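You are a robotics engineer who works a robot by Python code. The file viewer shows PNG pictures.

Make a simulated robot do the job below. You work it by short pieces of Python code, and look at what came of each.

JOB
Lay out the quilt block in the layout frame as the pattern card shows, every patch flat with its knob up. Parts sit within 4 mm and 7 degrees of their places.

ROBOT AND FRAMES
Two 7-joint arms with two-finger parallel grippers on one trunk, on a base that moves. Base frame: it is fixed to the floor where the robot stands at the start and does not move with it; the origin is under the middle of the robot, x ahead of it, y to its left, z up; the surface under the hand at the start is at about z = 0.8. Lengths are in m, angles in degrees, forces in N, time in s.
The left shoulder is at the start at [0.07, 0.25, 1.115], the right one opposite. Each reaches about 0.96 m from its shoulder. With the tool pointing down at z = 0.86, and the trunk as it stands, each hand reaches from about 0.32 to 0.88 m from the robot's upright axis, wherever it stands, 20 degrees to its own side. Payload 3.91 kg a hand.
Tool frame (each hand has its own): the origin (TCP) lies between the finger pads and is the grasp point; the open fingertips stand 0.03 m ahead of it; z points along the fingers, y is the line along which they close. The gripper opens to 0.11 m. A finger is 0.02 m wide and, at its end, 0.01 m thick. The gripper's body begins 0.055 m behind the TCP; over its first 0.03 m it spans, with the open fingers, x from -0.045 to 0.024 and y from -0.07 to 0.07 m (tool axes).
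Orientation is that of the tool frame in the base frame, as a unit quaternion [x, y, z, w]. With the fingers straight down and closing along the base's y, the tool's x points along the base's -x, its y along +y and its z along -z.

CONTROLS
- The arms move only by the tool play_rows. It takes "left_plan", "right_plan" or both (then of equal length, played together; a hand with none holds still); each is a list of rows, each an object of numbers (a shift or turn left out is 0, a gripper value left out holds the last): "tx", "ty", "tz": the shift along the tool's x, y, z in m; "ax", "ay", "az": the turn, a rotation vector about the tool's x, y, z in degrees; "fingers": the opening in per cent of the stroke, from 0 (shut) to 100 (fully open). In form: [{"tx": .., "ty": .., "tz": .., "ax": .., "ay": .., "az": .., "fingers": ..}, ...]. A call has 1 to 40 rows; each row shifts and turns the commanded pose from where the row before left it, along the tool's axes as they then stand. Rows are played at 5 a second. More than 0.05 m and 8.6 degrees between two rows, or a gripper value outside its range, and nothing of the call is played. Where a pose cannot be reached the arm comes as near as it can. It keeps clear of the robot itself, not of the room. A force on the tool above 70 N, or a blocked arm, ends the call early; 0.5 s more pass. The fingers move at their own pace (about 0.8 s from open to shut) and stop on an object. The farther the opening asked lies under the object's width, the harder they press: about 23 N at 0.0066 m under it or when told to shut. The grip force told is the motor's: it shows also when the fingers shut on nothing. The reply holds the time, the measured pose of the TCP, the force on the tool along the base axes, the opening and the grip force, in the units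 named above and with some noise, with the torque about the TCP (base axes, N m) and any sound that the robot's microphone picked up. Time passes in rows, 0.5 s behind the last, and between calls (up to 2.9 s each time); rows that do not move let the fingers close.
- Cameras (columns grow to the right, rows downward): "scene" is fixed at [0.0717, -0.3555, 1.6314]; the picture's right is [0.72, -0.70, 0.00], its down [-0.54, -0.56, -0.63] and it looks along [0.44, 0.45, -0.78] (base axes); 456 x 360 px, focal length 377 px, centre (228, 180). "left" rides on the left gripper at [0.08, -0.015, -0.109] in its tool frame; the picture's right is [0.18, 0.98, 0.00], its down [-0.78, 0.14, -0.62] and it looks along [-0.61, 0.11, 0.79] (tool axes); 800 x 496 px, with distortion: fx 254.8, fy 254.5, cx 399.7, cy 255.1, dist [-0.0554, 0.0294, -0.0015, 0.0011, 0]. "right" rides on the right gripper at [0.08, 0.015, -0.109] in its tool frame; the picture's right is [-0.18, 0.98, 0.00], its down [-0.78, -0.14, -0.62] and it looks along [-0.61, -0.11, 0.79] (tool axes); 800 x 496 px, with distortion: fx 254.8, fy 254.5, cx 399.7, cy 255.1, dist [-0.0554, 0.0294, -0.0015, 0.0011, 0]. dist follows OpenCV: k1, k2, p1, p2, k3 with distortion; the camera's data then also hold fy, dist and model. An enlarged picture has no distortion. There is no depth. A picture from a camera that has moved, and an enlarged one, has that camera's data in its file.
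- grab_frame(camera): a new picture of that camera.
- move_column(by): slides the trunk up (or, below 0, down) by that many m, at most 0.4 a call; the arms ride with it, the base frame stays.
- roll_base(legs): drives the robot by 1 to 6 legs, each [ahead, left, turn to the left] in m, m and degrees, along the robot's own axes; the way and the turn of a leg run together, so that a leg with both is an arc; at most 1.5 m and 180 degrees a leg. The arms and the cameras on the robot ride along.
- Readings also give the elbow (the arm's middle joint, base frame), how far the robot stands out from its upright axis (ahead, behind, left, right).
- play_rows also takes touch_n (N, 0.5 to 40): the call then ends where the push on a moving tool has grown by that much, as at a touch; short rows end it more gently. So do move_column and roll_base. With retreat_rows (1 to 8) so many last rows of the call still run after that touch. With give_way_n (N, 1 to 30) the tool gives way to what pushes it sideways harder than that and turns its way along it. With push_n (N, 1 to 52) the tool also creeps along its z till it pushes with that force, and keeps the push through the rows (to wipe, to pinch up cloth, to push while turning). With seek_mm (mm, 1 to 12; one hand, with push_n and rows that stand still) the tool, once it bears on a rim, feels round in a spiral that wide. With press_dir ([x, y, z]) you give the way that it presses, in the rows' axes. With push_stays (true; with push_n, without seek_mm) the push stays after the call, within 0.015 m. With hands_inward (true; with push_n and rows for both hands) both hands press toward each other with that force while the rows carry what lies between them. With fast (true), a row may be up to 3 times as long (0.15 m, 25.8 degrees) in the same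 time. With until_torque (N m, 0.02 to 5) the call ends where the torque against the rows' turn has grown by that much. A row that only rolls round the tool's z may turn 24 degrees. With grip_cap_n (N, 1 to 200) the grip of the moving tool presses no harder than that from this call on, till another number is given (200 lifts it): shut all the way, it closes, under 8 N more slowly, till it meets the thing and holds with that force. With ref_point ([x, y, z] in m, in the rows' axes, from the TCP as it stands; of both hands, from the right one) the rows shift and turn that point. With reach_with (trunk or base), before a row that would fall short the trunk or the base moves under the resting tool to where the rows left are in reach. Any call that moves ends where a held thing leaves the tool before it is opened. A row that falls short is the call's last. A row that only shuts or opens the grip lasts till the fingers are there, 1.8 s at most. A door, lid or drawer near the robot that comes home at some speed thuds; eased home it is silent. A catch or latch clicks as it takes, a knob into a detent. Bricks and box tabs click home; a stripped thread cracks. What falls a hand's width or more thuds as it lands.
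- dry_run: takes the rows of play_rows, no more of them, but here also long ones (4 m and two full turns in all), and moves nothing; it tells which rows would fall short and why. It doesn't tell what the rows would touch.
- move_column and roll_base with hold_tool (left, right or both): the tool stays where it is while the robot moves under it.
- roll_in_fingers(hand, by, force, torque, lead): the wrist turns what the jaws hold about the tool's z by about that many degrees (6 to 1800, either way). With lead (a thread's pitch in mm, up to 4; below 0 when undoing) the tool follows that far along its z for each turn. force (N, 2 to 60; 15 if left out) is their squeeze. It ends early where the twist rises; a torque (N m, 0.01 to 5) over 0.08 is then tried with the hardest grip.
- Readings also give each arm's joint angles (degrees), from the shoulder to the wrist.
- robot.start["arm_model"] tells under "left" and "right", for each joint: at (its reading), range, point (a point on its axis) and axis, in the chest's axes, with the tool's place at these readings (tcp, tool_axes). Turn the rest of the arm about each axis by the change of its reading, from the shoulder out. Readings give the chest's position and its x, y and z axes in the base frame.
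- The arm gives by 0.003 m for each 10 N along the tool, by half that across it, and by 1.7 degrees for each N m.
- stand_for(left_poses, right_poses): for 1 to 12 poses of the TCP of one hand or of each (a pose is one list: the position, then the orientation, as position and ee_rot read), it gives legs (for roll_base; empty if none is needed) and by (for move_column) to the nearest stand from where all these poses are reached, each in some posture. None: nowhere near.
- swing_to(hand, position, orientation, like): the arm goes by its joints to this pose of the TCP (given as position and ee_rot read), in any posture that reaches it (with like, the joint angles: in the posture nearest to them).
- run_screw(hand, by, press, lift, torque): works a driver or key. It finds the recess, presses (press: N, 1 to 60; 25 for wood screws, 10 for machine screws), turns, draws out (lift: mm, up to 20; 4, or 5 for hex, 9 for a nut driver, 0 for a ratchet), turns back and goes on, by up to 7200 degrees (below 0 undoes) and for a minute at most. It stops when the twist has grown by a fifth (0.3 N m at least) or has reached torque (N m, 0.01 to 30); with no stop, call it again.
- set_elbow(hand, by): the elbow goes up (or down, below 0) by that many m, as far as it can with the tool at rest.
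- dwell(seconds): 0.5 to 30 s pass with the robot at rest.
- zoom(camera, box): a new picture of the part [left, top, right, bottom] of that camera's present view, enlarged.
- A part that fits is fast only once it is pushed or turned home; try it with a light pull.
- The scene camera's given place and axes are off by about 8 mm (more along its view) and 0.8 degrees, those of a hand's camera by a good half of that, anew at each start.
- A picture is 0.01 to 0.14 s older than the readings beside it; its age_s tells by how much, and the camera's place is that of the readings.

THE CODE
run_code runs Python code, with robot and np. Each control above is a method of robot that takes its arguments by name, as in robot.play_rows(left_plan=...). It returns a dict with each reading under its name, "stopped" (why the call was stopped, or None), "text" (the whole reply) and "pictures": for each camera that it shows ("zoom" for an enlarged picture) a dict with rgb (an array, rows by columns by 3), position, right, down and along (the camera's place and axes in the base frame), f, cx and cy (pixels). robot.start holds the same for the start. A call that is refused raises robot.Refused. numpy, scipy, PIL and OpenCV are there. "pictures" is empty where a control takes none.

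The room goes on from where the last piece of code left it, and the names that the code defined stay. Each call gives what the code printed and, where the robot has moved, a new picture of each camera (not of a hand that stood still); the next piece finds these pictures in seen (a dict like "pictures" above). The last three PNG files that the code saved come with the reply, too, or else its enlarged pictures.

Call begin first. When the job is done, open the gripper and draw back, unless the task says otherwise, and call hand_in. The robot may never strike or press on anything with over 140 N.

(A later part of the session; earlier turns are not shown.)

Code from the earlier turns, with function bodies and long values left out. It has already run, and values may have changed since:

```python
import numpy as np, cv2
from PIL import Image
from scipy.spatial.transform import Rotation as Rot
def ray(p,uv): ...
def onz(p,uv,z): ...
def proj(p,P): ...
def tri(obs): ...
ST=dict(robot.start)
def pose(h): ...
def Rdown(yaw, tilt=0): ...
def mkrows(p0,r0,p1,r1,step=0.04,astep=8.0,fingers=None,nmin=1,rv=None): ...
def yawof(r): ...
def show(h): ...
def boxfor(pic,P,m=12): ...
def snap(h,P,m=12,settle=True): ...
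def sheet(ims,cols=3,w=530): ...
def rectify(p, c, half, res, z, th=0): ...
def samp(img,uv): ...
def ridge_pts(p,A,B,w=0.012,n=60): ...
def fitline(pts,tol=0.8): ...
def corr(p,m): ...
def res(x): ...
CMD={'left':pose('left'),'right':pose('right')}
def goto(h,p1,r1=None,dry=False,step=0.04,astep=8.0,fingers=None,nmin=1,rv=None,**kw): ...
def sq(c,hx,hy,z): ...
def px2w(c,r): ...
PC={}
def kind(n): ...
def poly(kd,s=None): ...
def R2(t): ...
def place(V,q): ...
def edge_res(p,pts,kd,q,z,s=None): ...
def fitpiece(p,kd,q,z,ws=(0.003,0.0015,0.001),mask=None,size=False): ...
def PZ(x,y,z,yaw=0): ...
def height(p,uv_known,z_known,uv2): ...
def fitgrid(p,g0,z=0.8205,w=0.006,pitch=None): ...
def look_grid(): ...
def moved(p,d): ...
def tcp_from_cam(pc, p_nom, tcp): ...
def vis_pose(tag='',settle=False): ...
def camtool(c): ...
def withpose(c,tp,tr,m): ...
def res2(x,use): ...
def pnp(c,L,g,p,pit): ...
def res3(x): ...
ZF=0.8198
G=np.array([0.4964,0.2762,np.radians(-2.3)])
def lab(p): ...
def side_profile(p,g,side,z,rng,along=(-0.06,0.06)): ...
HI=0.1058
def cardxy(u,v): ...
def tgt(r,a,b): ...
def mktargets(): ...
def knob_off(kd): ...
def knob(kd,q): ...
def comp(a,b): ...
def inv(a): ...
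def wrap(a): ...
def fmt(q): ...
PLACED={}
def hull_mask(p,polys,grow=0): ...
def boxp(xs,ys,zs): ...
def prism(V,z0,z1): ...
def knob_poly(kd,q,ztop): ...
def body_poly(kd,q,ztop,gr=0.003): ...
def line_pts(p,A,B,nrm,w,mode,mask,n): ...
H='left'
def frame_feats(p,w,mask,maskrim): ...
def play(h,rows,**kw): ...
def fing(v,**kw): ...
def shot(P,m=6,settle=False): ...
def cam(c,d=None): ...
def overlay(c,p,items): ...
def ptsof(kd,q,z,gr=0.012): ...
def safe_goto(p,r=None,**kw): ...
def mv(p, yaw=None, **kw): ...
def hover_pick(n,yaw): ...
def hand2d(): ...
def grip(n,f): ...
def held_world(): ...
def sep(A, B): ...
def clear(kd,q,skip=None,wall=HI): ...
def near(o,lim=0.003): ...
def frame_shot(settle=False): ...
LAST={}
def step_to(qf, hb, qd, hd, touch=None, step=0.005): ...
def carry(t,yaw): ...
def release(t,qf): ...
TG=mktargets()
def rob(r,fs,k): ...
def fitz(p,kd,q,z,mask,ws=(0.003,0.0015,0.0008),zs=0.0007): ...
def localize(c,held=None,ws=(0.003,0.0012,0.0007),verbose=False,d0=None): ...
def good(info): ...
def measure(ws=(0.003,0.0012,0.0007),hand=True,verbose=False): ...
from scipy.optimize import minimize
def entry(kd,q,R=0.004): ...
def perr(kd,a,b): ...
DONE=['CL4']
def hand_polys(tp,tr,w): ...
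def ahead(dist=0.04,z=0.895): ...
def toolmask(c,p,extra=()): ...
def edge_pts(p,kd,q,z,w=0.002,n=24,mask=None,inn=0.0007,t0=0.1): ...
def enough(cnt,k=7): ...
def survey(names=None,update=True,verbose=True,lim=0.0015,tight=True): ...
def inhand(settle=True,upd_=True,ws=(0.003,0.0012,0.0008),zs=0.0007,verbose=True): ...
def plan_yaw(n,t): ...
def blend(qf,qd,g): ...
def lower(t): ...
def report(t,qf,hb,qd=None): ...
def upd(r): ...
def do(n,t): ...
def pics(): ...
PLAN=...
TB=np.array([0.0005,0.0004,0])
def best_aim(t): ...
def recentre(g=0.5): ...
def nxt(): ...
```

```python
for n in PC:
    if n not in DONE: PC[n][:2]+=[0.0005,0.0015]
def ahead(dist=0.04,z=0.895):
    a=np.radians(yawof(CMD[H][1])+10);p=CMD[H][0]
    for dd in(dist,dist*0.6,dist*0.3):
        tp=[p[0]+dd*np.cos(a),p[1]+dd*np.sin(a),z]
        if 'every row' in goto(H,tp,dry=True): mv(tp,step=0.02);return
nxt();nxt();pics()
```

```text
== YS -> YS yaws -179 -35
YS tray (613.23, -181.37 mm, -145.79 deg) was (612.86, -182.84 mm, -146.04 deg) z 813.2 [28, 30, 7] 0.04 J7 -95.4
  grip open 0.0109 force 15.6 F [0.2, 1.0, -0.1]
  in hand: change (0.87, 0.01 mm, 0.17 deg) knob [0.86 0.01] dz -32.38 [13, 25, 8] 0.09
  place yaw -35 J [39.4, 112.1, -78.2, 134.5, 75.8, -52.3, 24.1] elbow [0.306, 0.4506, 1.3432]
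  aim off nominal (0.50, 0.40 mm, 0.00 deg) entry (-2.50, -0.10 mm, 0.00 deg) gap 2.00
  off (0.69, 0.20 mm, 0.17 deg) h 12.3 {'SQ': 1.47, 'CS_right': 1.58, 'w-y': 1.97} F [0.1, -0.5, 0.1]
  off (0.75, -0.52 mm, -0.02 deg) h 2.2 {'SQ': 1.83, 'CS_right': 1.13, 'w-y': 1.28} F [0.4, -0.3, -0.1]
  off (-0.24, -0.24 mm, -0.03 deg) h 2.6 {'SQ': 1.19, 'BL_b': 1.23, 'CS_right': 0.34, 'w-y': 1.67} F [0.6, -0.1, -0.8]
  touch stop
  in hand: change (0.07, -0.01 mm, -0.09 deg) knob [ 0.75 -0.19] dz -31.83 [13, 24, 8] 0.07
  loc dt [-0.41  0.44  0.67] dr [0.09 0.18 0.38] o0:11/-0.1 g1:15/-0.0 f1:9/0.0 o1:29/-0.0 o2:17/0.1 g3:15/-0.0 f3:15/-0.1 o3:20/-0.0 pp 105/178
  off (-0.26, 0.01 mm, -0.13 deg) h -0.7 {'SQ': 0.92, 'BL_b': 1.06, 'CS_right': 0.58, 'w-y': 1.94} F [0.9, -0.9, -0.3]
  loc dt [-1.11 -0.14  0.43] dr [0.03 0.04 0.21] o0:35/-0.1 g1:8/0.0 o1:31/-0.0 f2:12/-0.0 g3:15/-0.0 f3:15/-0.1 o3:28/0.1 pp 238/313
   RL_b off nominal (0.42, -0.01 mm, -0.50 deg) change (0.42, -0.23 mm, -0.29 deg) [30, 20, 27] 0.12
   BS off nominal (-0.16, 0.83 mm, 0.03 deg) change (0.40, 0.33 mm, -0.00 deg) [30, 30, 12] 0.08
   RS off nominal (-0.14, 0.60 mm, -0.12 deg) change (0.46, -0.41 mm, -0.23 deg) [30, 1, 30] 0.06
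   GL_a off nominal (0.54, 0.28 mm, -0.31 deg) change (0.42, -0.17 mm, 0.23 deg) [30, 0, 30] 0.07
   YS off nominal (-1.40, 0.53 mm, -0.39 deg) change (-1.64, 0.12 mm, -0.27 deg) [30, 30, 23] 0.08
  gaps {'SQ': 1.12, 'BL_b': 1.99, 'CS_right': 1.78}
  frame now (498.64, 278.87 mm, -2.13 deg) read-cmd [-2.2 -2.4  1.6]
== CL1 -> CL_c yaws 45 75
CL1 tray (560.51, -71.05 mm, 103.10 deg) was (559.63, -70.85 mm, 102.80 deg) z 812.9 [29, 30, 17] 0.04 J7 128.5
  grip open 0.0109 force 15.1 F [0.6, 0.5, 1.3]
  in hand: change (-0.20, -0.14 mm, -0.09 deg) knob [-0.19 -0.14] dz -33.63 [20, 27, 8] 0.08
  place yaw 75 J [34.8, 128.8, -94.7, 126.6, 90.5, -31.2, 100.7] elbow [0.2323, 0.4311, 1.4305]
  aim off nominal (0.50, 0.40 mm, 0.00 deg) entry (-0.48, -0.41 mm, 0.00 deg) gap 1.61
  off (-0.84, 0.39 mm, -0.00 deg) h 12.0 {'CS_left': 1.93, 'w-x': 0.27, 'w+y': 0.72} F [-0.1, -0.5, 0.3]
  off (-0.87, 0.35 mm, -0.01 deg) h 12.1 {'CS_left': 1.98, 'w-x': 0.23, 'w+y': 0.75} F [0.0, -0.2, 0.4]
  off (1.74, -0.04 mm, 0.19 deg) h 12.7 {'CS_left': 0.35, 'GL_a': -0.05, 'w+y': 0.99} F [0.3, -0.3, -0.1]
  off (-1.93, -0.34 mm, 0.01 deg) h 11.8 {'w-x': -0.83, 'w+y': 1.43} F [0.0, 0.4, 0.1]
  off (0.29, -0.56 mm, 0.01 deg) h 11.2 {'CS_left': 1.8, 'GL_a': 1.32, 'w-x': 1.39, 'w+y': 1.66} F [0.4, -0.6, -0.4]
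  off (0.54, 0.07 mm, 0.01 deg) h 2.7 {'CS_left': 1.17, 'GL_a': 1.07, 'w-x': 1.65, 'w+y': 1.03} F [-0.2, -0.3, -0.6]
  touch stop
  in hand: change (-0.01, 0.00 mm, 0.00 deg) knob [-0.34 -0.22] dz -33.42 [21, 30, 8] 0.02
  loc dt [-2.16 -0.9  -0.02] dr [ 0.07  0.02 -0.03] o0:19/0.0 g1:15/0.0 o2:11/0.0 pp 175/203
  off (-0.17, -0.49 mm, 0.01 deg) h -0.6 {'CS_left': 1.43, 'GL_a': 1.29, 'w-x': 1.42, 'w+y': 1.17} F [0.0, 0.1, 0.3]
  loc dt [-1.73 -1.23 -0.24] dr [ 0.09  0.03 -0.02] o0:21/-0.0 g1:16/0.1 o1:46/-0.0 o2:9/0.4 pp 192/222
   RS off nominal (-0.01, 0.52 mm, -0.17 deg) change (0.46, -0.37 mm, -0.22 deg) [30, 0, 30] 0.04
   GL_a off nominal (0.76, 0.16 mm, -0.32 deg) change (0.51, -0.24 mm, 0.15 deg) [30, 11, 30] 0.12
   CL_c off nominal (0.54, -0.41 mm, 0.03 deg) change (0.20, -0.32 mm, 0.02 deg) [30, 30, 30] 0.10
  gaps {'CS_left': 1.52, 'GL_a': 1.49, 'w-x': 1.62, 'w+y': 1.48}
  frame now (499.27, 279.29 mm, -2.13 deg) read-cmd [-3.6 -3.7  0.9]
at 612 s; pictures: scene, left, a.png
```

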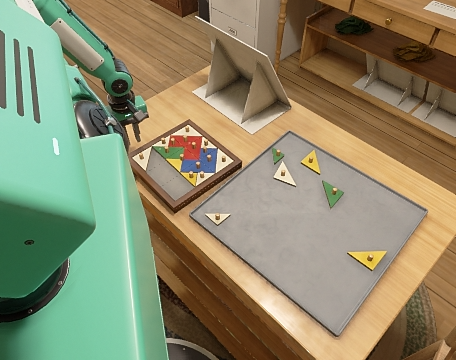

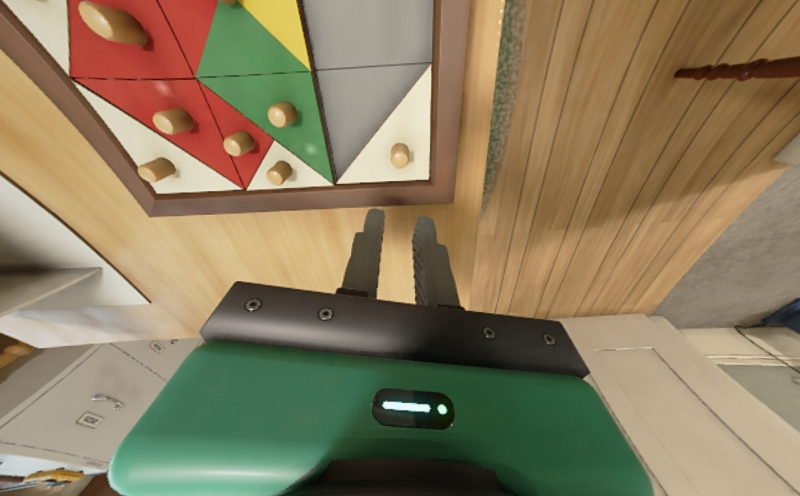

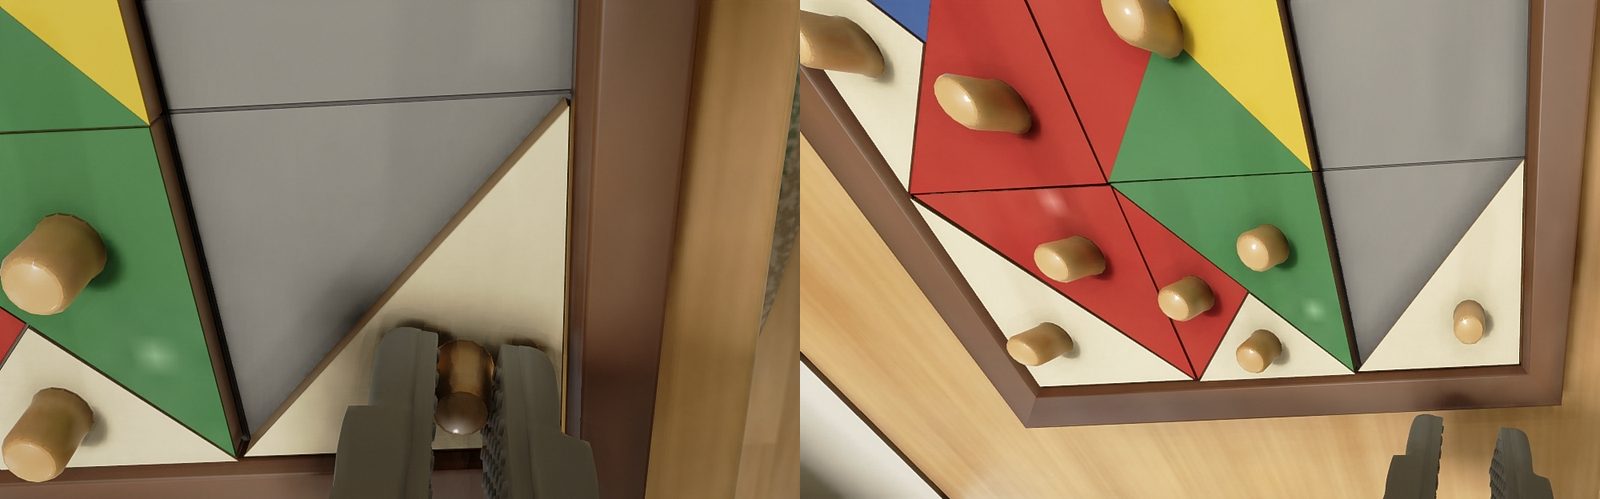

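```python
AIM={'GL_b':(0.3,0.5),'GS':(0.1,0.7),'CS_bot':(-0.3,0.6),'YL_a':(0.2,0.5),'YL_b':(0.3,0.3),'CL_d':(-0.3,-0.3)}
def best_aim(t): return TG[t]+np.r_[np.array(AIM[t])*1e-3,0]
def entry(kd,q,R=0.0045):
    cost=lambda x: -(min(min(clear(kd,q+np.r_[x*1e-3,0],wall=HI+0.0005).values()),0.002)*1000-0.08*np.hypot(*x)-2*max(0,np.hypot(*x)-R*1000))
    x=min((minimize(cost,x0,method='Nelder-Mead',options=dict(initial_simplex=x0+np.r_[np.zeros((1,2)),np.eye(2)*0.7],xatol=0.02,fatol=1e-3)) for x0 in(np.zeros(2),-np.ones(2),np.array([0,-3.]))),key=lambda s:s.fun).x
    return q+np.r_[x*1e-3,0]
def hop_to(qf,hb,qd,hd,up=0.003):
    # correct sideways while rising a little, then come down again, so that each try ends the same way
    a=comp(G,qf);b=comp(G,qd);h=hand2d();h2=comp(b,comp(inv(a),h));dy=np.degrees(wrap(h2[2]-h[2]))
    p0,r0=CMD[H];p=np.r_[h2[:2],p0[2]+hd-hb];r1=r0 if abs(dy)<0.08 else Rot.from_euler('z',dy,degrees=True)*r0
    return play(H,mkrows(p0,r0,p+[0,0,up],r1,0.003,nmin=2)+[{}]+mkrows(p+[0,0,up],r1,p,r1,0.002))
def lower(t):
    kd=kind(t);qf,hb=measure(verbose=False)
    aim=best_aim(t);qe=entry(kd,aim);mg=lambda q:min(clear(kd,q,wall=HI+0.0005).values());g0=mg(qe)
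    print('  aim off nominal',fmt(aim-TG[t]),'entry',fmt(qe-aim),'gap %.2f'%(g0*1000))
    for attempt in range(3):
        for i in range(8):
            r=hop_to(qf,hb,blend(qf,qe,0.75),0.012) if hb<0.03 else step_to(qf,hb,blend(qf,qe,1),0.013,step=0.015)
            qf,hb=measure();report(t,qf,hb,qe)
            if mg(qf)>min(0.0009,0.55*g0): break
        r=step_to(qf,hb,blend(qf,qe,0.5) if perr(kd,qf,qe)>0.0007 else qf,0.002,touch=3.5,step=0.002);qf,hb=measure();report(t,qf,hb,qe)
        if hb<0.0045: break
        print('  landed high; lifting');goto(H,CMD[H][0]+[0,0,0.013-hb],step=0.005);qf,hb=measure()
    else: raise RuntimeError('did not go in')
    for i in range(4):
        if perr(kd,qf,aim)<0.0006: break
        r=step_to(qf,hb,blend(qf,aim,0.7),hb if 0.0008<hb<0.003 else 0.0018,touch=3.5,step=0.0015);qf,hb=measure();report(t,qf,hb,aim)
        if r.get('stopped'): break
    r=goto(H,CMD[H][0]-[0,0,hb+0.0015],step=0.001,touch_n=2.5);qf,hb=measure(verbose=True);report(t,qf,hb,aim)
    if hb>0.0015: raise RuntimeError('not on the floor')
    return qf
nxt();nxt();pics()
```

```text
== GL1 -> GL_b yaws -153 -160
GL1 tray (716.34, -94.78 mm, -39.64 deg) was (717.54, -94.93 mm, -39.93 deg) z 812.4 [30, 21, 30] 0.07 J7 -89.9
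  grip open 0.0108 force 16.5 F [0.5, -0.1, 0.6]
  in hand: change (-0.73, -0.22 mm, 0.43 deg) knob [-0.76 -0.24] dz -33.15 [30, 14, 9] 0.10
  place yaw -161 J [34.4, 125.2, -88.6, 127.1, 87.9, -35.7, -127.0] elbow [0.2507, 0.4325, 1.4119]
  aim off nominal (0.30, 0.50 mm, 0.00 deg) entry (-0.92, -3.24 mm, 0.00 deg) gap 1.38
  off (-0.96, 0.22 mm, -0.37 deg) h 13.7 {'CL_c': 0.26, 'w-x': -0.22} F [0.2, 0.4, 0.1]
  off (-0.21, 0.27 mm, -0.35 deg) h 12.3 {'SQ': 1.73, 'CL_c': 0.76, 'w-x': 0.53} F [0.5, -0.1, -0.4]
  off (-0.19, 0.86 mm, -0.33 deg) h 1.7 {'SQ': 1.71, 'CL_c': 0.38, 'w-x': 0.56} F [-0.2, -0.3, 0.3]
  off (0.25, -0.01 mm, 0.18 deg) h 1.6 {'CS_left': 0.93, 'GL_a': 0.6, 'SQ': 0.81, 'CL_c': -0.17, 'w+y': 0.94} F [-1.2, 0.6, -0.3]
  in hand: change (-0.06, 0.01 mm, 0.05 deg) knob [-0.73 -0.13] dz -32.77 [30, 14, 10] 0.02
  loc dt [-0.96 -0.11  0.07] dr [-0.01  0.22  0.06] o1:30/0.0 g3:9/0.1 o3:23/-0.0 pp 275/314
  off (-0.10, -0.65 mm, 0.26 deg) h -1.1 {'CS_left': 1.65, 'GL_a': 0.92, 'SQ': 0.48, 'CL_c': -0.03, 'w-x': 1.8, 'w+y': 1.55} F [0.5, 0.2, 1.6]
  loc dt [-1.09  0.05  0.24] dr [-0.09 -0.12  0.03] o1:23/0.0 f2:17/0.0 o2:19/-0.1 g3:16/0.1 f3:15/0.1 o3:18/-0.0 pp 265/312
   BL_b off nominal (0.54, 0.27 mm, -0.20 deg) change (-0.01, -0.50 mm, -0.11 deg) [23, 4, 30] 0.09
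   CL_c off nominal (0.13, -0.39 mm, 0.06 deg) change (-0.40, 0.03 mm, 0.03 deg) [22, 27, 30] 0.06
   GL_b off nominal (0.50, 0.18 mm, 0.19 deg) change (0.31, 0.33 mm, -0.06 deg) [30, 25, 30] 0.14
  gaps {'CS_left': 1.15, 'GL_a': 0.59, 'SQ': 0.53, 'CL_c': 0.1, 'w+y': 1.25}
  frame now (499.61, 279.28 mm, -2.14 deg) read-cmd [-3.9 -1.3  0.8]
== GS -> GS yaws -46 -95
GS tray (719.63, 105.33 mm, -42.33 deg) was (717.79, 103.72 mm, -42.65 deg) z 812.9 [26, 30, 22] 0.03 J7 3.5
  grip open 0.0108 force 15.0 F [0.3, 0.5, -0.3]
  in hand: change (0.29, -0.10 mm, 0.24 deg) knob [ 0.29 -0.09] dz -32.94 [11, 25, 13] 0.08
  place yaw -96 J [36.6, 124.6, -89.4, 132.6, 79.6, -37.7, -52.3] elbow [0.246, 0.4409, 1.4061]
  aim off nominal (0.10, 0.70 mm, 0.00 deg) entry (-0.52, -1.71 mm, 0.00 deg) gap 1.58
  off (-0.65, 1.85 mm, 0.00 deg) h 15.4 {'CL_c': -0.26, 'GL_b': -0.22, 'w-x': 0.43} F [-0.1, 0.7, 1.1]
  off (0.35, 0.65 mm, -0.05 deg) h 12.8 {'GL_a': 1.63, 'SQ': 1.22, 'CL_c': 0.91, 'GL_b': 0.94, 'w-x': 1.45} F [0.0, -0.6, -0.3]
  off (0.18, 0.25 mm, -0.06 deg) h 1.9 {'GL_a': 1.8, 'SQ': 1.39, 'CL_c': 1.31, 'GL_b': 1.34, 'w-x': 1.28} F [0.5, 0.2, 0.3]
  off (0.34, -0.24 mm, -0.08 deg) h 2.3 {'GL_a': 1.13, 'SQ': 0.72, 'CL_c': 0.35, 'GL_b': 0.11, 'w-x': 1.96} F [0.1, -0.4, 0.5]
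  touch stop
  in hand: change (0.39, 0.07 mm, 0.05 deg) knob [ 0.21 -0.14] dz -32.71 [11, 29, 13] 0.05
  loc dt [-0.17  0.03  0.65] dr [ 0.06 -0.08  0.11] o0:29/-0.0 o1:14/0.1 f2:12/-0.2 o2:29/0.0 pp 241/270
  off (0.14, -0.26 mm, -0.04 deg) h -0.3 {'GL_a': 1.33, 'SQ': 0.93, 'CL_c': 0.23, 'GL_b': 0.15, 'w-x': 1.75} F [0.2, -0.4, -0.6]
  loc dt [-0.01  0.15  0.55] dr [ 0.13 -0.02  0.13] o0:43/0.0 f2:16/-0.2 o2:35/0.1 g3:6/-0.1 pp 314/391
   BS off nominal (-0.69, 0.36 mm, -0.26 deg) change (-0.45, -0.38 mm, -0.28 deg) [30, 6, 23] 0.12
   RS off nominal (-0.06, 0.45 mm, 0.01 deg) change (0.26, -0.32 mm, 0.03 deg) [30, 3, 30] 0.08
   BL_b off nominal (0.27, 0.31 mm, -0.19 deg) change (-0.28, -0.31 mm, -0.06 deg) [20, 8, 25] 0.08
   GS off nominal (0.23, 0.88 mm, -0.02 deg) change (-0.01, 0.44 mm, 0.02 deg) [30, 23, 30] 0.15
  gaps {'GL_a': 1.4, 'SQ': 1.05, 'CL_c': -0.01, 'GL_b': -0.16, 'w-x': 1.74}
  frame now (499.62, 279.14 mm, -2.19 deg) read-cmd [-3.6 -2.4  1.4]
at 679 s; pictures: scene, left, a.png
```

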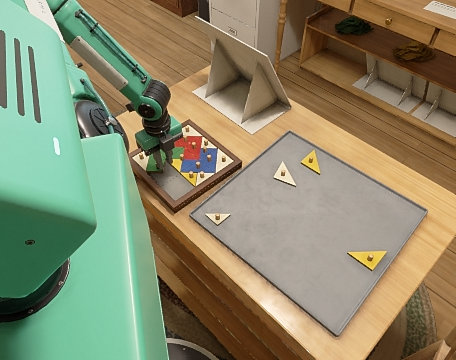

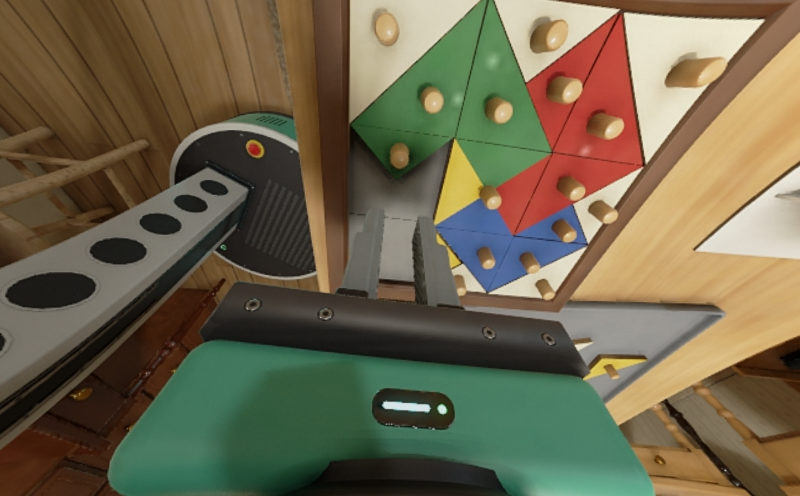

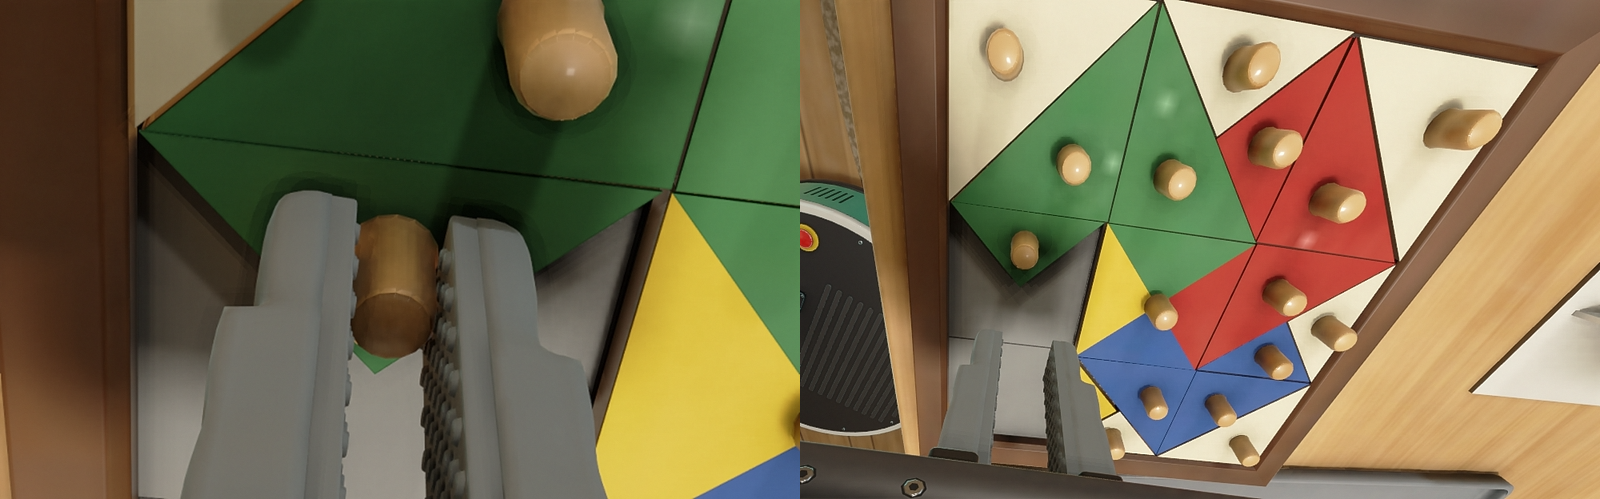

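```python
nxt();nxt();pics()
```

```text
== CS1 -> CS_bot yaws -38 95
CS1 tray (440.41, 66.70 mm, -134.93 deg) was (440.17, 66.00 mm, -135.02 deg) z 813.1 [27, 30, 30] 0.03 J7 52.1
  grip open 0.0105 force 14.9 F [0.6, 0.6, 1.2]
  in hand: change (-1.21, -0.16 mm, 0.20 deg) knob [-1.2  -0.16] dz -33.50 [9, 11, 26] 0.08
Traceback (most recent call last):
  File "code38", line 42, in do
    PC[n]=f['q'];grip(n,f);inhand();carry(t,yp);qf=lower(t);release(t,qf);DONE.append(n);ahead(0.035);survey([t])
                                    ~~~~~^^^^^^
  File "code32", line 49, in carry
    mv([h[0],h[1],0.92],y,step=0.035)
    ~~^^^^^^^^^^^^^^^^^^^^^^^^^^^^^^^
  File "code30", line 78, in mv
    r=safe_goto(p,Rdown(yaw),**kw);YAW[0]=yaw;return r
  File "code30", line 67, in safe_goto
    if 'every row' not in t: raise RuntimeError(t)
                             ^^^^^^^^^^^^^^^^^^^^^
RuntimeError: left hand would fall short: row 3 (row 3: joint 4 at its end (1 is at the shoulder); short by 0.014 m and 8.0 degrees; another posture of the arm reaches the last pose; with reach_with the robot looks for a place from which the rows are in reach)
at 690 s; pictures: scene, left, 1350_zoom.png, 1360_zoom.png
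```

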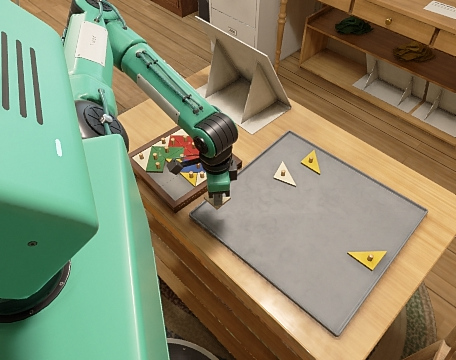

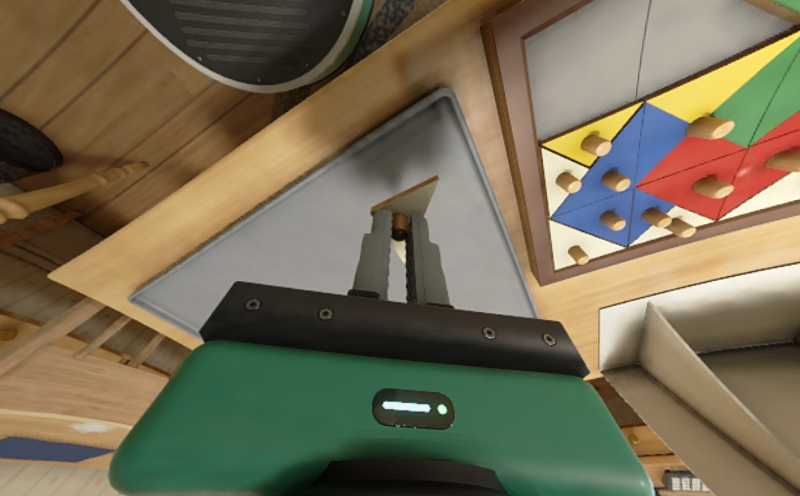

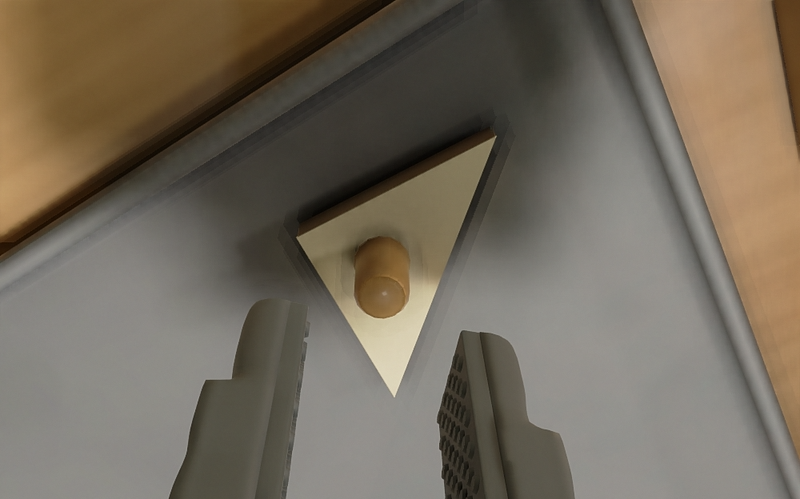

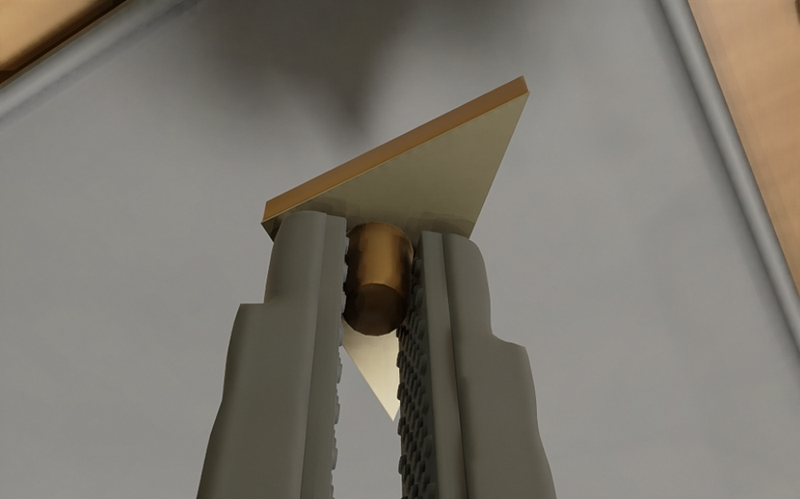

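```python
b0=np.array(ST['robot x, y, heading']);pr0=pose(H)[0]
r=upd(robot.roll_base(legs=[[-0.07,-0.04,0]]));b1=np.array(ST['robot x, y, heading']);print(b0,b1,pose(H)[0]-pr0)
Rz=Rot.from_euler('z',b1[2]-b0[2],degrees=True)
CMD[H]=(np.r_[b1[:2],0]+Rz.apply(CMD[H][0]-np.r_[b0[:2],0]),Rz*CMD[H][1]);CMD['right']=pose('right')
print('read-cmd',(pose(H)[0]-CMD[H][0])*1000)
mv([0.48,0.12,0.92],0);inhand()
carry('CS_bot',95)
qf,hb=measure(ws=(0.006,0.003,0.0012,0.0007),verbose=True);report('CS_bot',qf,hb);recentre(0.9)
Image.fromarray(LAST['cw']['rgb']).save('a.png')
```

```text
[  0.0053  -0.1007 -30.    ] [ -0.0792  -0.099  -30.    ] [-0.0798  0.0014 -0.0004]
read-cmd [ 1.9518 -5.2353  0.8   ]
  in hand: change (-0.05, -0.03 mm, 0.27 deg) knob [-1.24 -0.19] dz -33.21 [8, 11, 24] 0.08
  place yaw 94 J [43.7, 117.1, -83.8, 126.7, 84.2, -49.9, 137.7] elbow [0.1918, 0.4571, 1.3536]
  in hand: change (-0.22, -0.03 mm, -0.21 deg) knob [-1.47 -0.23] dz -33.14 [9, 11, 23] 0.03
  loc dt [ 4.57 -2.81  1.21] dr [0.39 0.15 0.04] o0:38/0.0 f2:20/-0.1 o2:27/0.1 g3:16/-0.0 o3:7/-0.1 pp 311/389
  off (4.73, -2.83 mm, -0.17 deg) h 60.3 {'GS': -0.06} F [0.9, 0.1, -0.2]
  frame now (495.67, 281.17 mm, -2.22 deg) read-cmd [ 2.1 -5.9  2.4]
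at 697 s; pictures: scene, right, left, a.png
```

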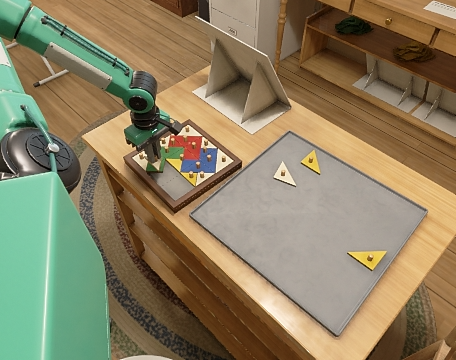

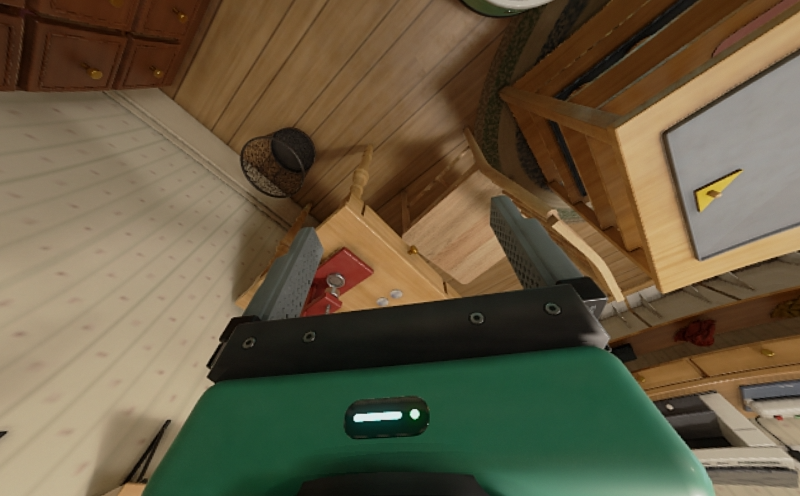

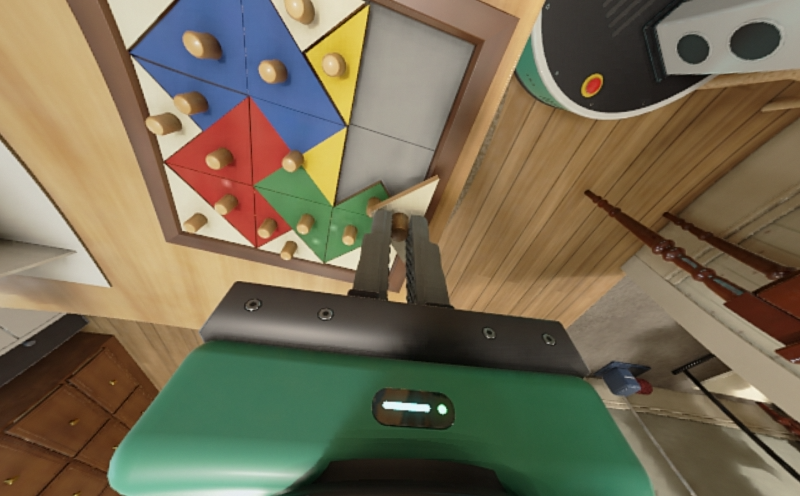

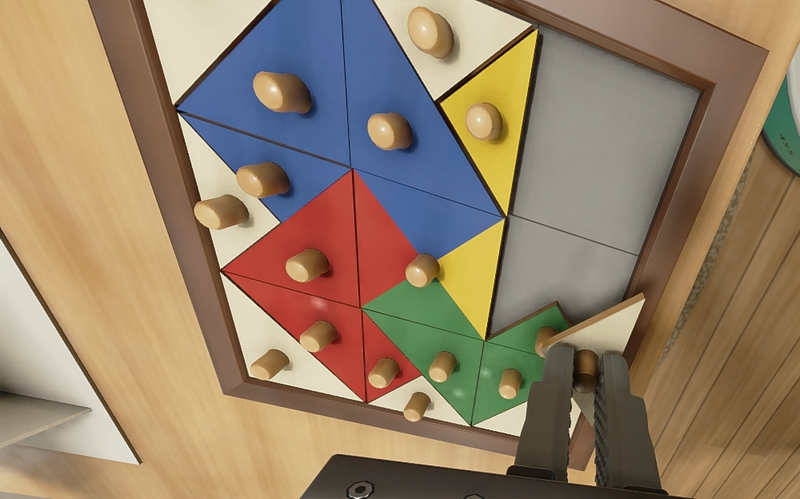

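```python
for n in PC:
    if n not in DONE and n!='CS1': PC[n][:2]+=[-0.004,0.002]
t='CS_bot';qf=lower(t);release(t,qf);DONE.append('CS1');ahead(0.035);survey([t]);print('  gaps',near(clear(kind(t),PLACED[t],t),0.002));recentre(0.35)
nxt();pics()
```

```text
aim off nominal (-0.30, 0.60 mm, 0.00 deg) entry (0.93, -2.15 mm, 0.00 deg) gap 2.00
  off (-0.16, 0.12 mm, -0.14 deg) h 13.5 {'CL_c': 1.84, 'GS': 1.99, 'w-x': 1.48} F [-0.7, -0.1, -0.3]
  off (-0.05, 0.58 mm, -0.06 deg) h 1.5 {'CL_c': 1.57, 'GS': 1.62, 'w-x': 1.65} F [0.2, 0.3, 0.3]
  off (0.23, -0.40 mm, -0.13 deg) h 1.8 {'CL_c': 0.86, 'GL_b': 1.37, 'GS': 1.22, 'w-x': 0.95} F [1.0, -0.5, -0.5]
  touch stop
  in hand: change (0.02, 0.03 mm, 0.09 deg) knob [-1.35 -0.21] dz -33.18 [9, 11, 24] 0.04
  loc dt [ 0.7  -0.66 -0.27] dr [ 0.07 -0.08  0.03] o0:20/0.0 f2:14/-0.1 o2:25/0.1 g3:15/0.1 f3:10/-0.2 pp 225/264
  off (-0.17, -0.63 mm, -0.04 deg) h -0.3 {'CL_c': 1.35, 'GL_b': 1.86, 'GS': 1.71, 'w-x': 0.6} F [-0.2, -0.1, 2.1]
  loc dt [ 0.3  -0.49 -0.09] dr [ 0.15 -0.02  0.03] o0:23/0.0 o1:25/-0.1 f2:14/-0.3 o2:23/0.1 g3:16/0.0 pp 321/379
   RS off nominal (-0.55, 0.99 mm, -0.19 deg) change (-0.30, 0.31 mm, -0.18 deg) [26, 20, 29] 0.08
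   CS_bot off nominal (-0.54, 0.14 mm, 0.06 deg) change (-0.07, 0.17 mm, 0.10 deg) [30, 30, 30] 0.06
  gaps {'CL_c': 1.23, 'GL_b': 1.9, 'GS': 1.6, 'w-x': 0.52}
  frame now (495.55, 281.29 mm, -2.23 deg) read-cmd [ 1.7 -4.5  0.3]
== YL1 -> YL_a yaws -181 -95
YL1 tray (613.41, -270.88 mm, -132.88 deg) was (614.74, -271.17 mm, -133.14 deg) z 815.0 [26, 30, 12] 0.08 J7 -107.9
  grip open 0.0109 force 15.5 F [-0.2, -0.1, 0.3]
  in hand: change (-0.77, -0.10 mm, 0.13 deg) knob [-0.78 -0.09] dz -32.74 [20, 30, 10] 0.07
  place yaw -95 J [47.5, 112.9, -82.5, 124.1, 84.3, -54.6, -51.1] elbow [0.2059, 0.4584, 1.3282]
  aim off nominal (0.20, 0.50 mm, 0.00 deg) entry (-1.45, -1.39 mm, 0.00 deg) gap 0.75
  off (-0.56, 0.81 mm, -0.18 deg) h 13.2 {'YS': 1.39, 'GL_b': 1.59, 'GS': -0.16, 'CS_bot': -0.35, 'w-x': -0.38} F [0.5, 1.2, 0.3]
  off (-0.11, -0.84 mm, -0.18 deg) h 12.0 {'SQ': 1.75, 'YS': 0.93, 'GS': 1.33, 'CS_bot': 1.14, 'w-x': 0.07} F [0.8, 0.1, -0.6]
  off (0.26, 0.12 mm, 0.01 deg) h 1.6 {'SQ': 1.3, 'YS': 0.49, 'GS': 0.85, 'CS_bot': 0.88, 'w-x': 0.52} F [-0.6, -0.5, -1.0]
  off (-0.40, -0.06 mm, 0.03 deg) h 1.9 {'GL_a': 1.51, 'SQ': 0.51, 'BL_b': 1.71, 'YS': 0.86, 'GL_b': 0.99, 'GS': 0.54, 'CS_bot': 0.6, 'w-x': 1.32} F [0.7, 1.1, 0.6]
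  in hand: change (0.05, -0.05 mm, 0.06 deg) knob [-0.63 -0.18] dz -32.60 [20, 30, 10] 0.04
  loc dt [-0.16  0.19  0.76] dr [ 0.27 -0.13  0.02] o0:30/0.0 o2:33/-0.0 pp 282/341
  off (-0.05, -0.34 mm, 0.11 deg) h -0.5 {'GL_a': 1.22, 'SQ': 0.12, 'BL_b': 1.33, 'YS': 0.6, 'GL_b': 1.25, 'GS': 0.92, 'CS_bot': 1.08, 'w-x': 1.7} F [0.3, -0.1, 1.0]
  loc dt [-0.25 -0.02 -0.56] dr [ 0.29 -0.07  0.02] o0:39/-0.0 f2:12/-0.1 o2:42/0.1 f3:5/0.0 o3:10/-0.0 pp 347/444
   BS off nominal (-0.78, 0.24 mm, -0.06 deg) change (-0.42, -0.41 mm, -0.04 deg) [30, 0, 18] 0.10
   BL_a off nominal (1.06, -0.14 mm, -0.20 deg) change (0.37, -0.17 mm, -0.09 deg) [30, 0, 25] 0.09
   RS off nominal (0.00, 0.42 mm, -0.06 deg) change (0.34, -0.35 mm, 0.01 deg) [30, 0, 25] 0.05
   BL_b off nominal (0.13, 0.27 mm, -0.10 deg) change (-0.33, -0.26 mm, 0.04 deg) [21, 27, 26] 0.12
   YL_a off nominal (0.09, 0.44 mm, -0.11 deg) change (-0.06, 0.28 mm, -0.22 deg) [30, 25, 30] 0.07
  gaps {'GL_a': 1.15, 'SQ': 0.29, 'BL_b': 1.37, 'YS': 0.8, 'GL_b': 1.07, 'GS': 0.85, 'CS_bot': 0.78, 'w-x': 1.56}
  frame now (495.62, 281.21 mm, -2.24 deg) read-cmd [-0.2 -4.4  0.7]
at 743 s; pictures: scene, left, a.png
```

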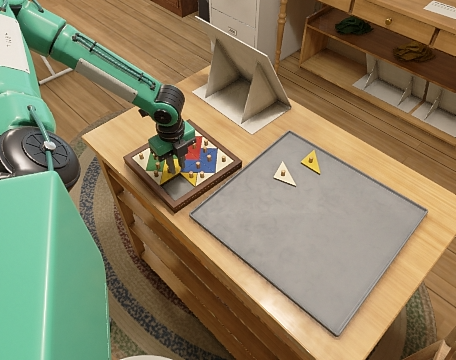

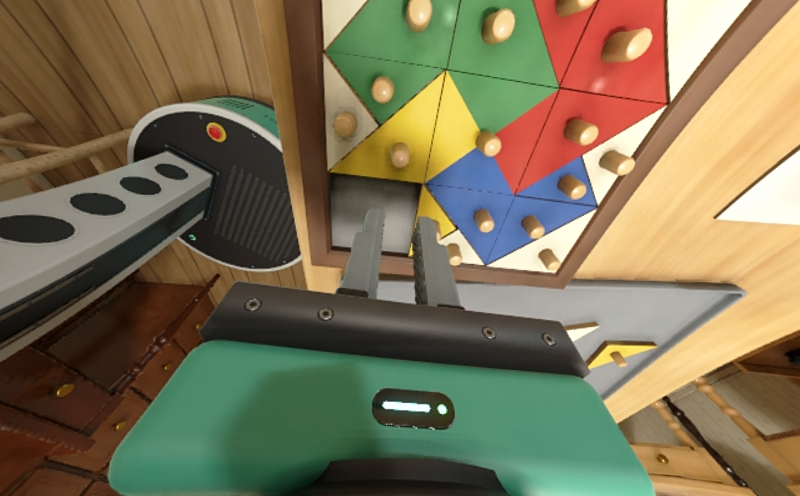

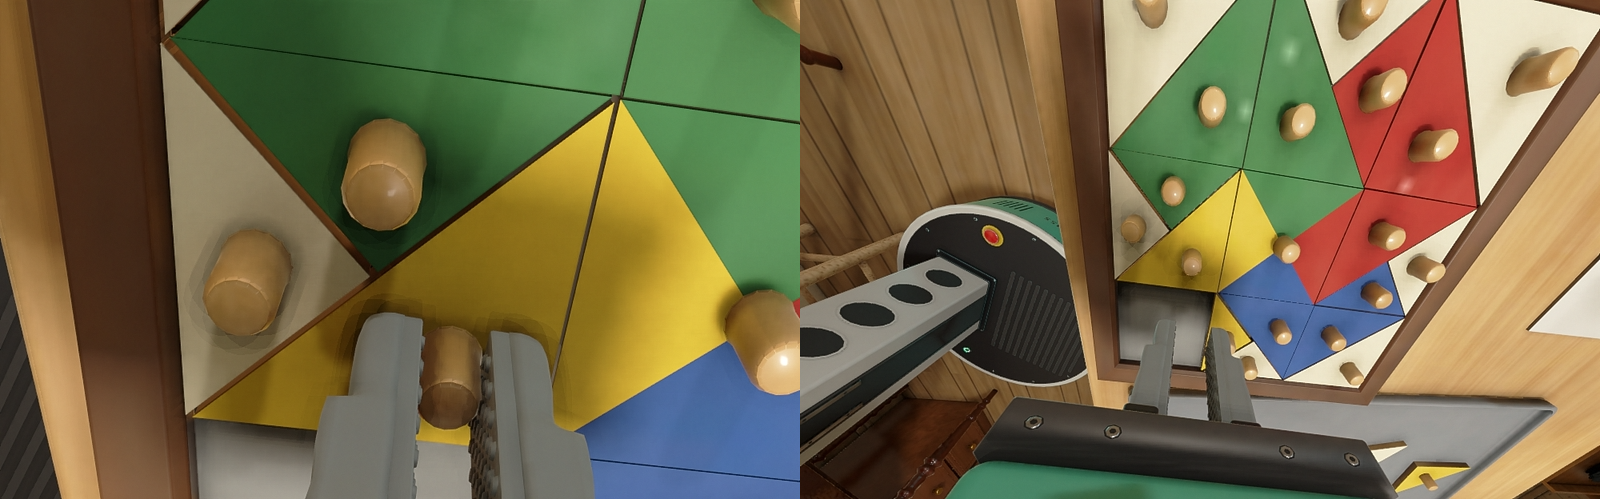

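```python
mv([0.44,0.19,0.895],-130);survey(['YS','YL_a','CS_right'])
print(near(clear('L',entry('L',best_aim('YL_b')),wall=HI+0.0005)))
nxt();pics()
```

```text
loc dt [ 0.4  -0.22 -0.51] dr [ 0.43 -0.01  0.25] o0:14/0.0 f2:15/0.1 o2:43/-0.0 f3:6/-0.0 o3:9/0.2 pp 283/327
   SQ off nominal (0.23, 0.65 mm, -0.23 deg) change (0.29, 0.61 mm, 0.09 deg) [21, 0, 30, 30] 0.10
   CS_right off nominal (0.45, 0.65 mm, -0.23 deg) change (0.00, 0.02 mm, -0.05 deg) [30, 23, 30] 0.05
   YS off nominal (-1.28, 0.56 mm, -0.39 deg) change (0.01, 0.03 mm, -0.05 deg) [30, 30, 30] 0.08
   YL_a off nominal (0.11, 0.47 mm, 0.00 deg) change (0.01, 0.03 mm, 0.12 deg) [26, 28, 30] 0.07
{'SQ': 1.91, 'BL_b': 2.91, 'CS_right': 2.87, 'YS': 0.54, 'CS_bot': 0.93, 'YL_a': 0.75, 'w-x': 0.54, 'w-y': 2.3}
== YL2 -> YL_b yaws -45 -140
YL2 tray (768.18, 18.86 mm, 137.78 deg) was (767.72, 16.98 mm, 137.64 deg) z 814.9 [30, 15, 30] 0.07 J7 -6.5
  grip open 0.011 force 15.1 F [-0.5, 0.4, 0.1]
  in hand: change (1.03, -0.19 mm, -0.05 deg) knob [ 1.03 -0.18] dz -32.80 [30, 13, 30] 0.04
  place yaw -140 J [48.0, 108.6, -81.2, 126.6, 80.5, -57.6, -87.9] elbow [0.2291, 0.4528, 1.3114]
  aim off nominal (0.30, 0.30 mm, 0.00 deg) entry (-1.77, -0.00 mm, 0.00 deg) gap 0.54
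  off (-0.68, 0.11 mm, -0.23 deg) h 13.9 {'YS': 1.4, 'CS_bot': 0.64, 'YL_a': 0.47, 'w-x': -0.55, 'w-y': 1.82} F [0.2, 0.0, 0.4]
  off (0.29, 0.34 mm, -0.27 deg) h 11.2 {'SQ': 1.5, 'YS': 0.46, 'CS_bot': 0.37, 'YL_a': 0.2, 'w-x': 0.44} F [0.6, -1.3, -0.1]
  off (0.16, -0.27 mm, -0.26 deg) h 11.8 {'SQ': 1.63, 'YS': 0.59, 'CS_bot': 0.99, 'YL_a': 0.82, 'w-x': 0.31, 'w-y': 1.43} F [0.2, 0.1, -0.5]
  off (0.03, -0.10 mm, -0.31 deg) h 2.7 {'SQ': 1.75, 'YS': 0.76, 'CS_bot': 0.77, 'YL_a': 0.61, 'w-x': 0.19, 'w-y': 1.58} F [-0.4, -0.5, 0.1]
  off (0.22, 0.42 mm, 0.17 deg) h 1.9 {'SQ': 0.21, 'BL_b': 0.98, 'CS_right': 0.81, 'YS': -1.59, 'CS_bot': 1.47, 'YL_a': 0.27, 'w-x': 1.96} F [-0.6, 0.1, 0.0]
  off (0.46, -0.19 mm, 0.16 deg) h 2.3 {'SQ': 0.82, 'BL_b': 0.8, 'CS_right': 0.52, 'YS': -1.81, 'YL_a': 0.89, 'w-y': 1.68} F [-0.2, -0.3, -0.3]
  off (0.45, -0.08 mm, 0.17 deg) h 2.3 {'SQ': 0.7, 'BL_b': 0.76, 'CS_right': 0.52, 'YS': -1.81, 'CS_bot': 1.98, 'YL_a': 0.77, 'w-y': 1.8} F [0.3, 0.4, -0.3]
  touch stop
  in hand: change (0.09, 0.05 mm, -0.07 deg) knob [ 0.87 -0.19] dz -32.45 [29, 9, 30] 0.04
  loc dt [0.21 0.1  0.72] dr [0.26 0.12 0.1 ] o0:15/0.0 o2:29/-0.0 o3:11/0.0 pp 287/340
  off (-0.09, -0.09 mm, 0.10 deg) h 0.1 {'SQ': 0.74, 'BL_b': 1.27, 'CS_right': 1.11, 'YS': -1.22, 'CS_bot': 1.59, 'YL_a': 0.8, 'w-x': 1.68, 'w-y': 1.76} F [-0.6, -0.8, 1.3]
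  loc dt [ 0.86 -0.14  0.46] dr [0.34 0.08 0.1 ] o0:11/0.0 f2:7/0.1 o2:41/-0.0 f3:9/-0.1 o3:15/0.2 pp 289/351
   SQ off nominal (0.27, 0.69 mm, -0.20 deg) change (0.25, 0.47 mm, 0.09 deg) [19, 0, 30, 29] 0.14
   YS off nominal (-0.08, 0.89 mm, 0.02 deg) change (1.20, 0.33 mm, 0.41 deg) [30, 0, 27] 0.09
   GL_b off nominal (1.53, 0.47 mm, 0.19 deg) change (1.01, 0.06 mm, 0.06 deg) [0, 20, 27] 0.07
   YL_b off nominal (0.24, 0.30 mm, 0.14 deg) change (0.02, 0.08 mm, 0.05 deg) [30, 30, 30] 0.09
  gaps {'SQ': 0.76, 'BL_b': 1.29, 'CS_right': 1.09, 'YS': -0.85, 'CS_bot': 1.58, 'YL_a': 0.71, 'w-x': 1.69, 'w-y': 1.86}
  frame now (495.39, 281.11 mm, -2.27 deg) read-cmd [ 2.4 -4.1  1.4]
at 778 s; pictures: scene, left, a.png
```

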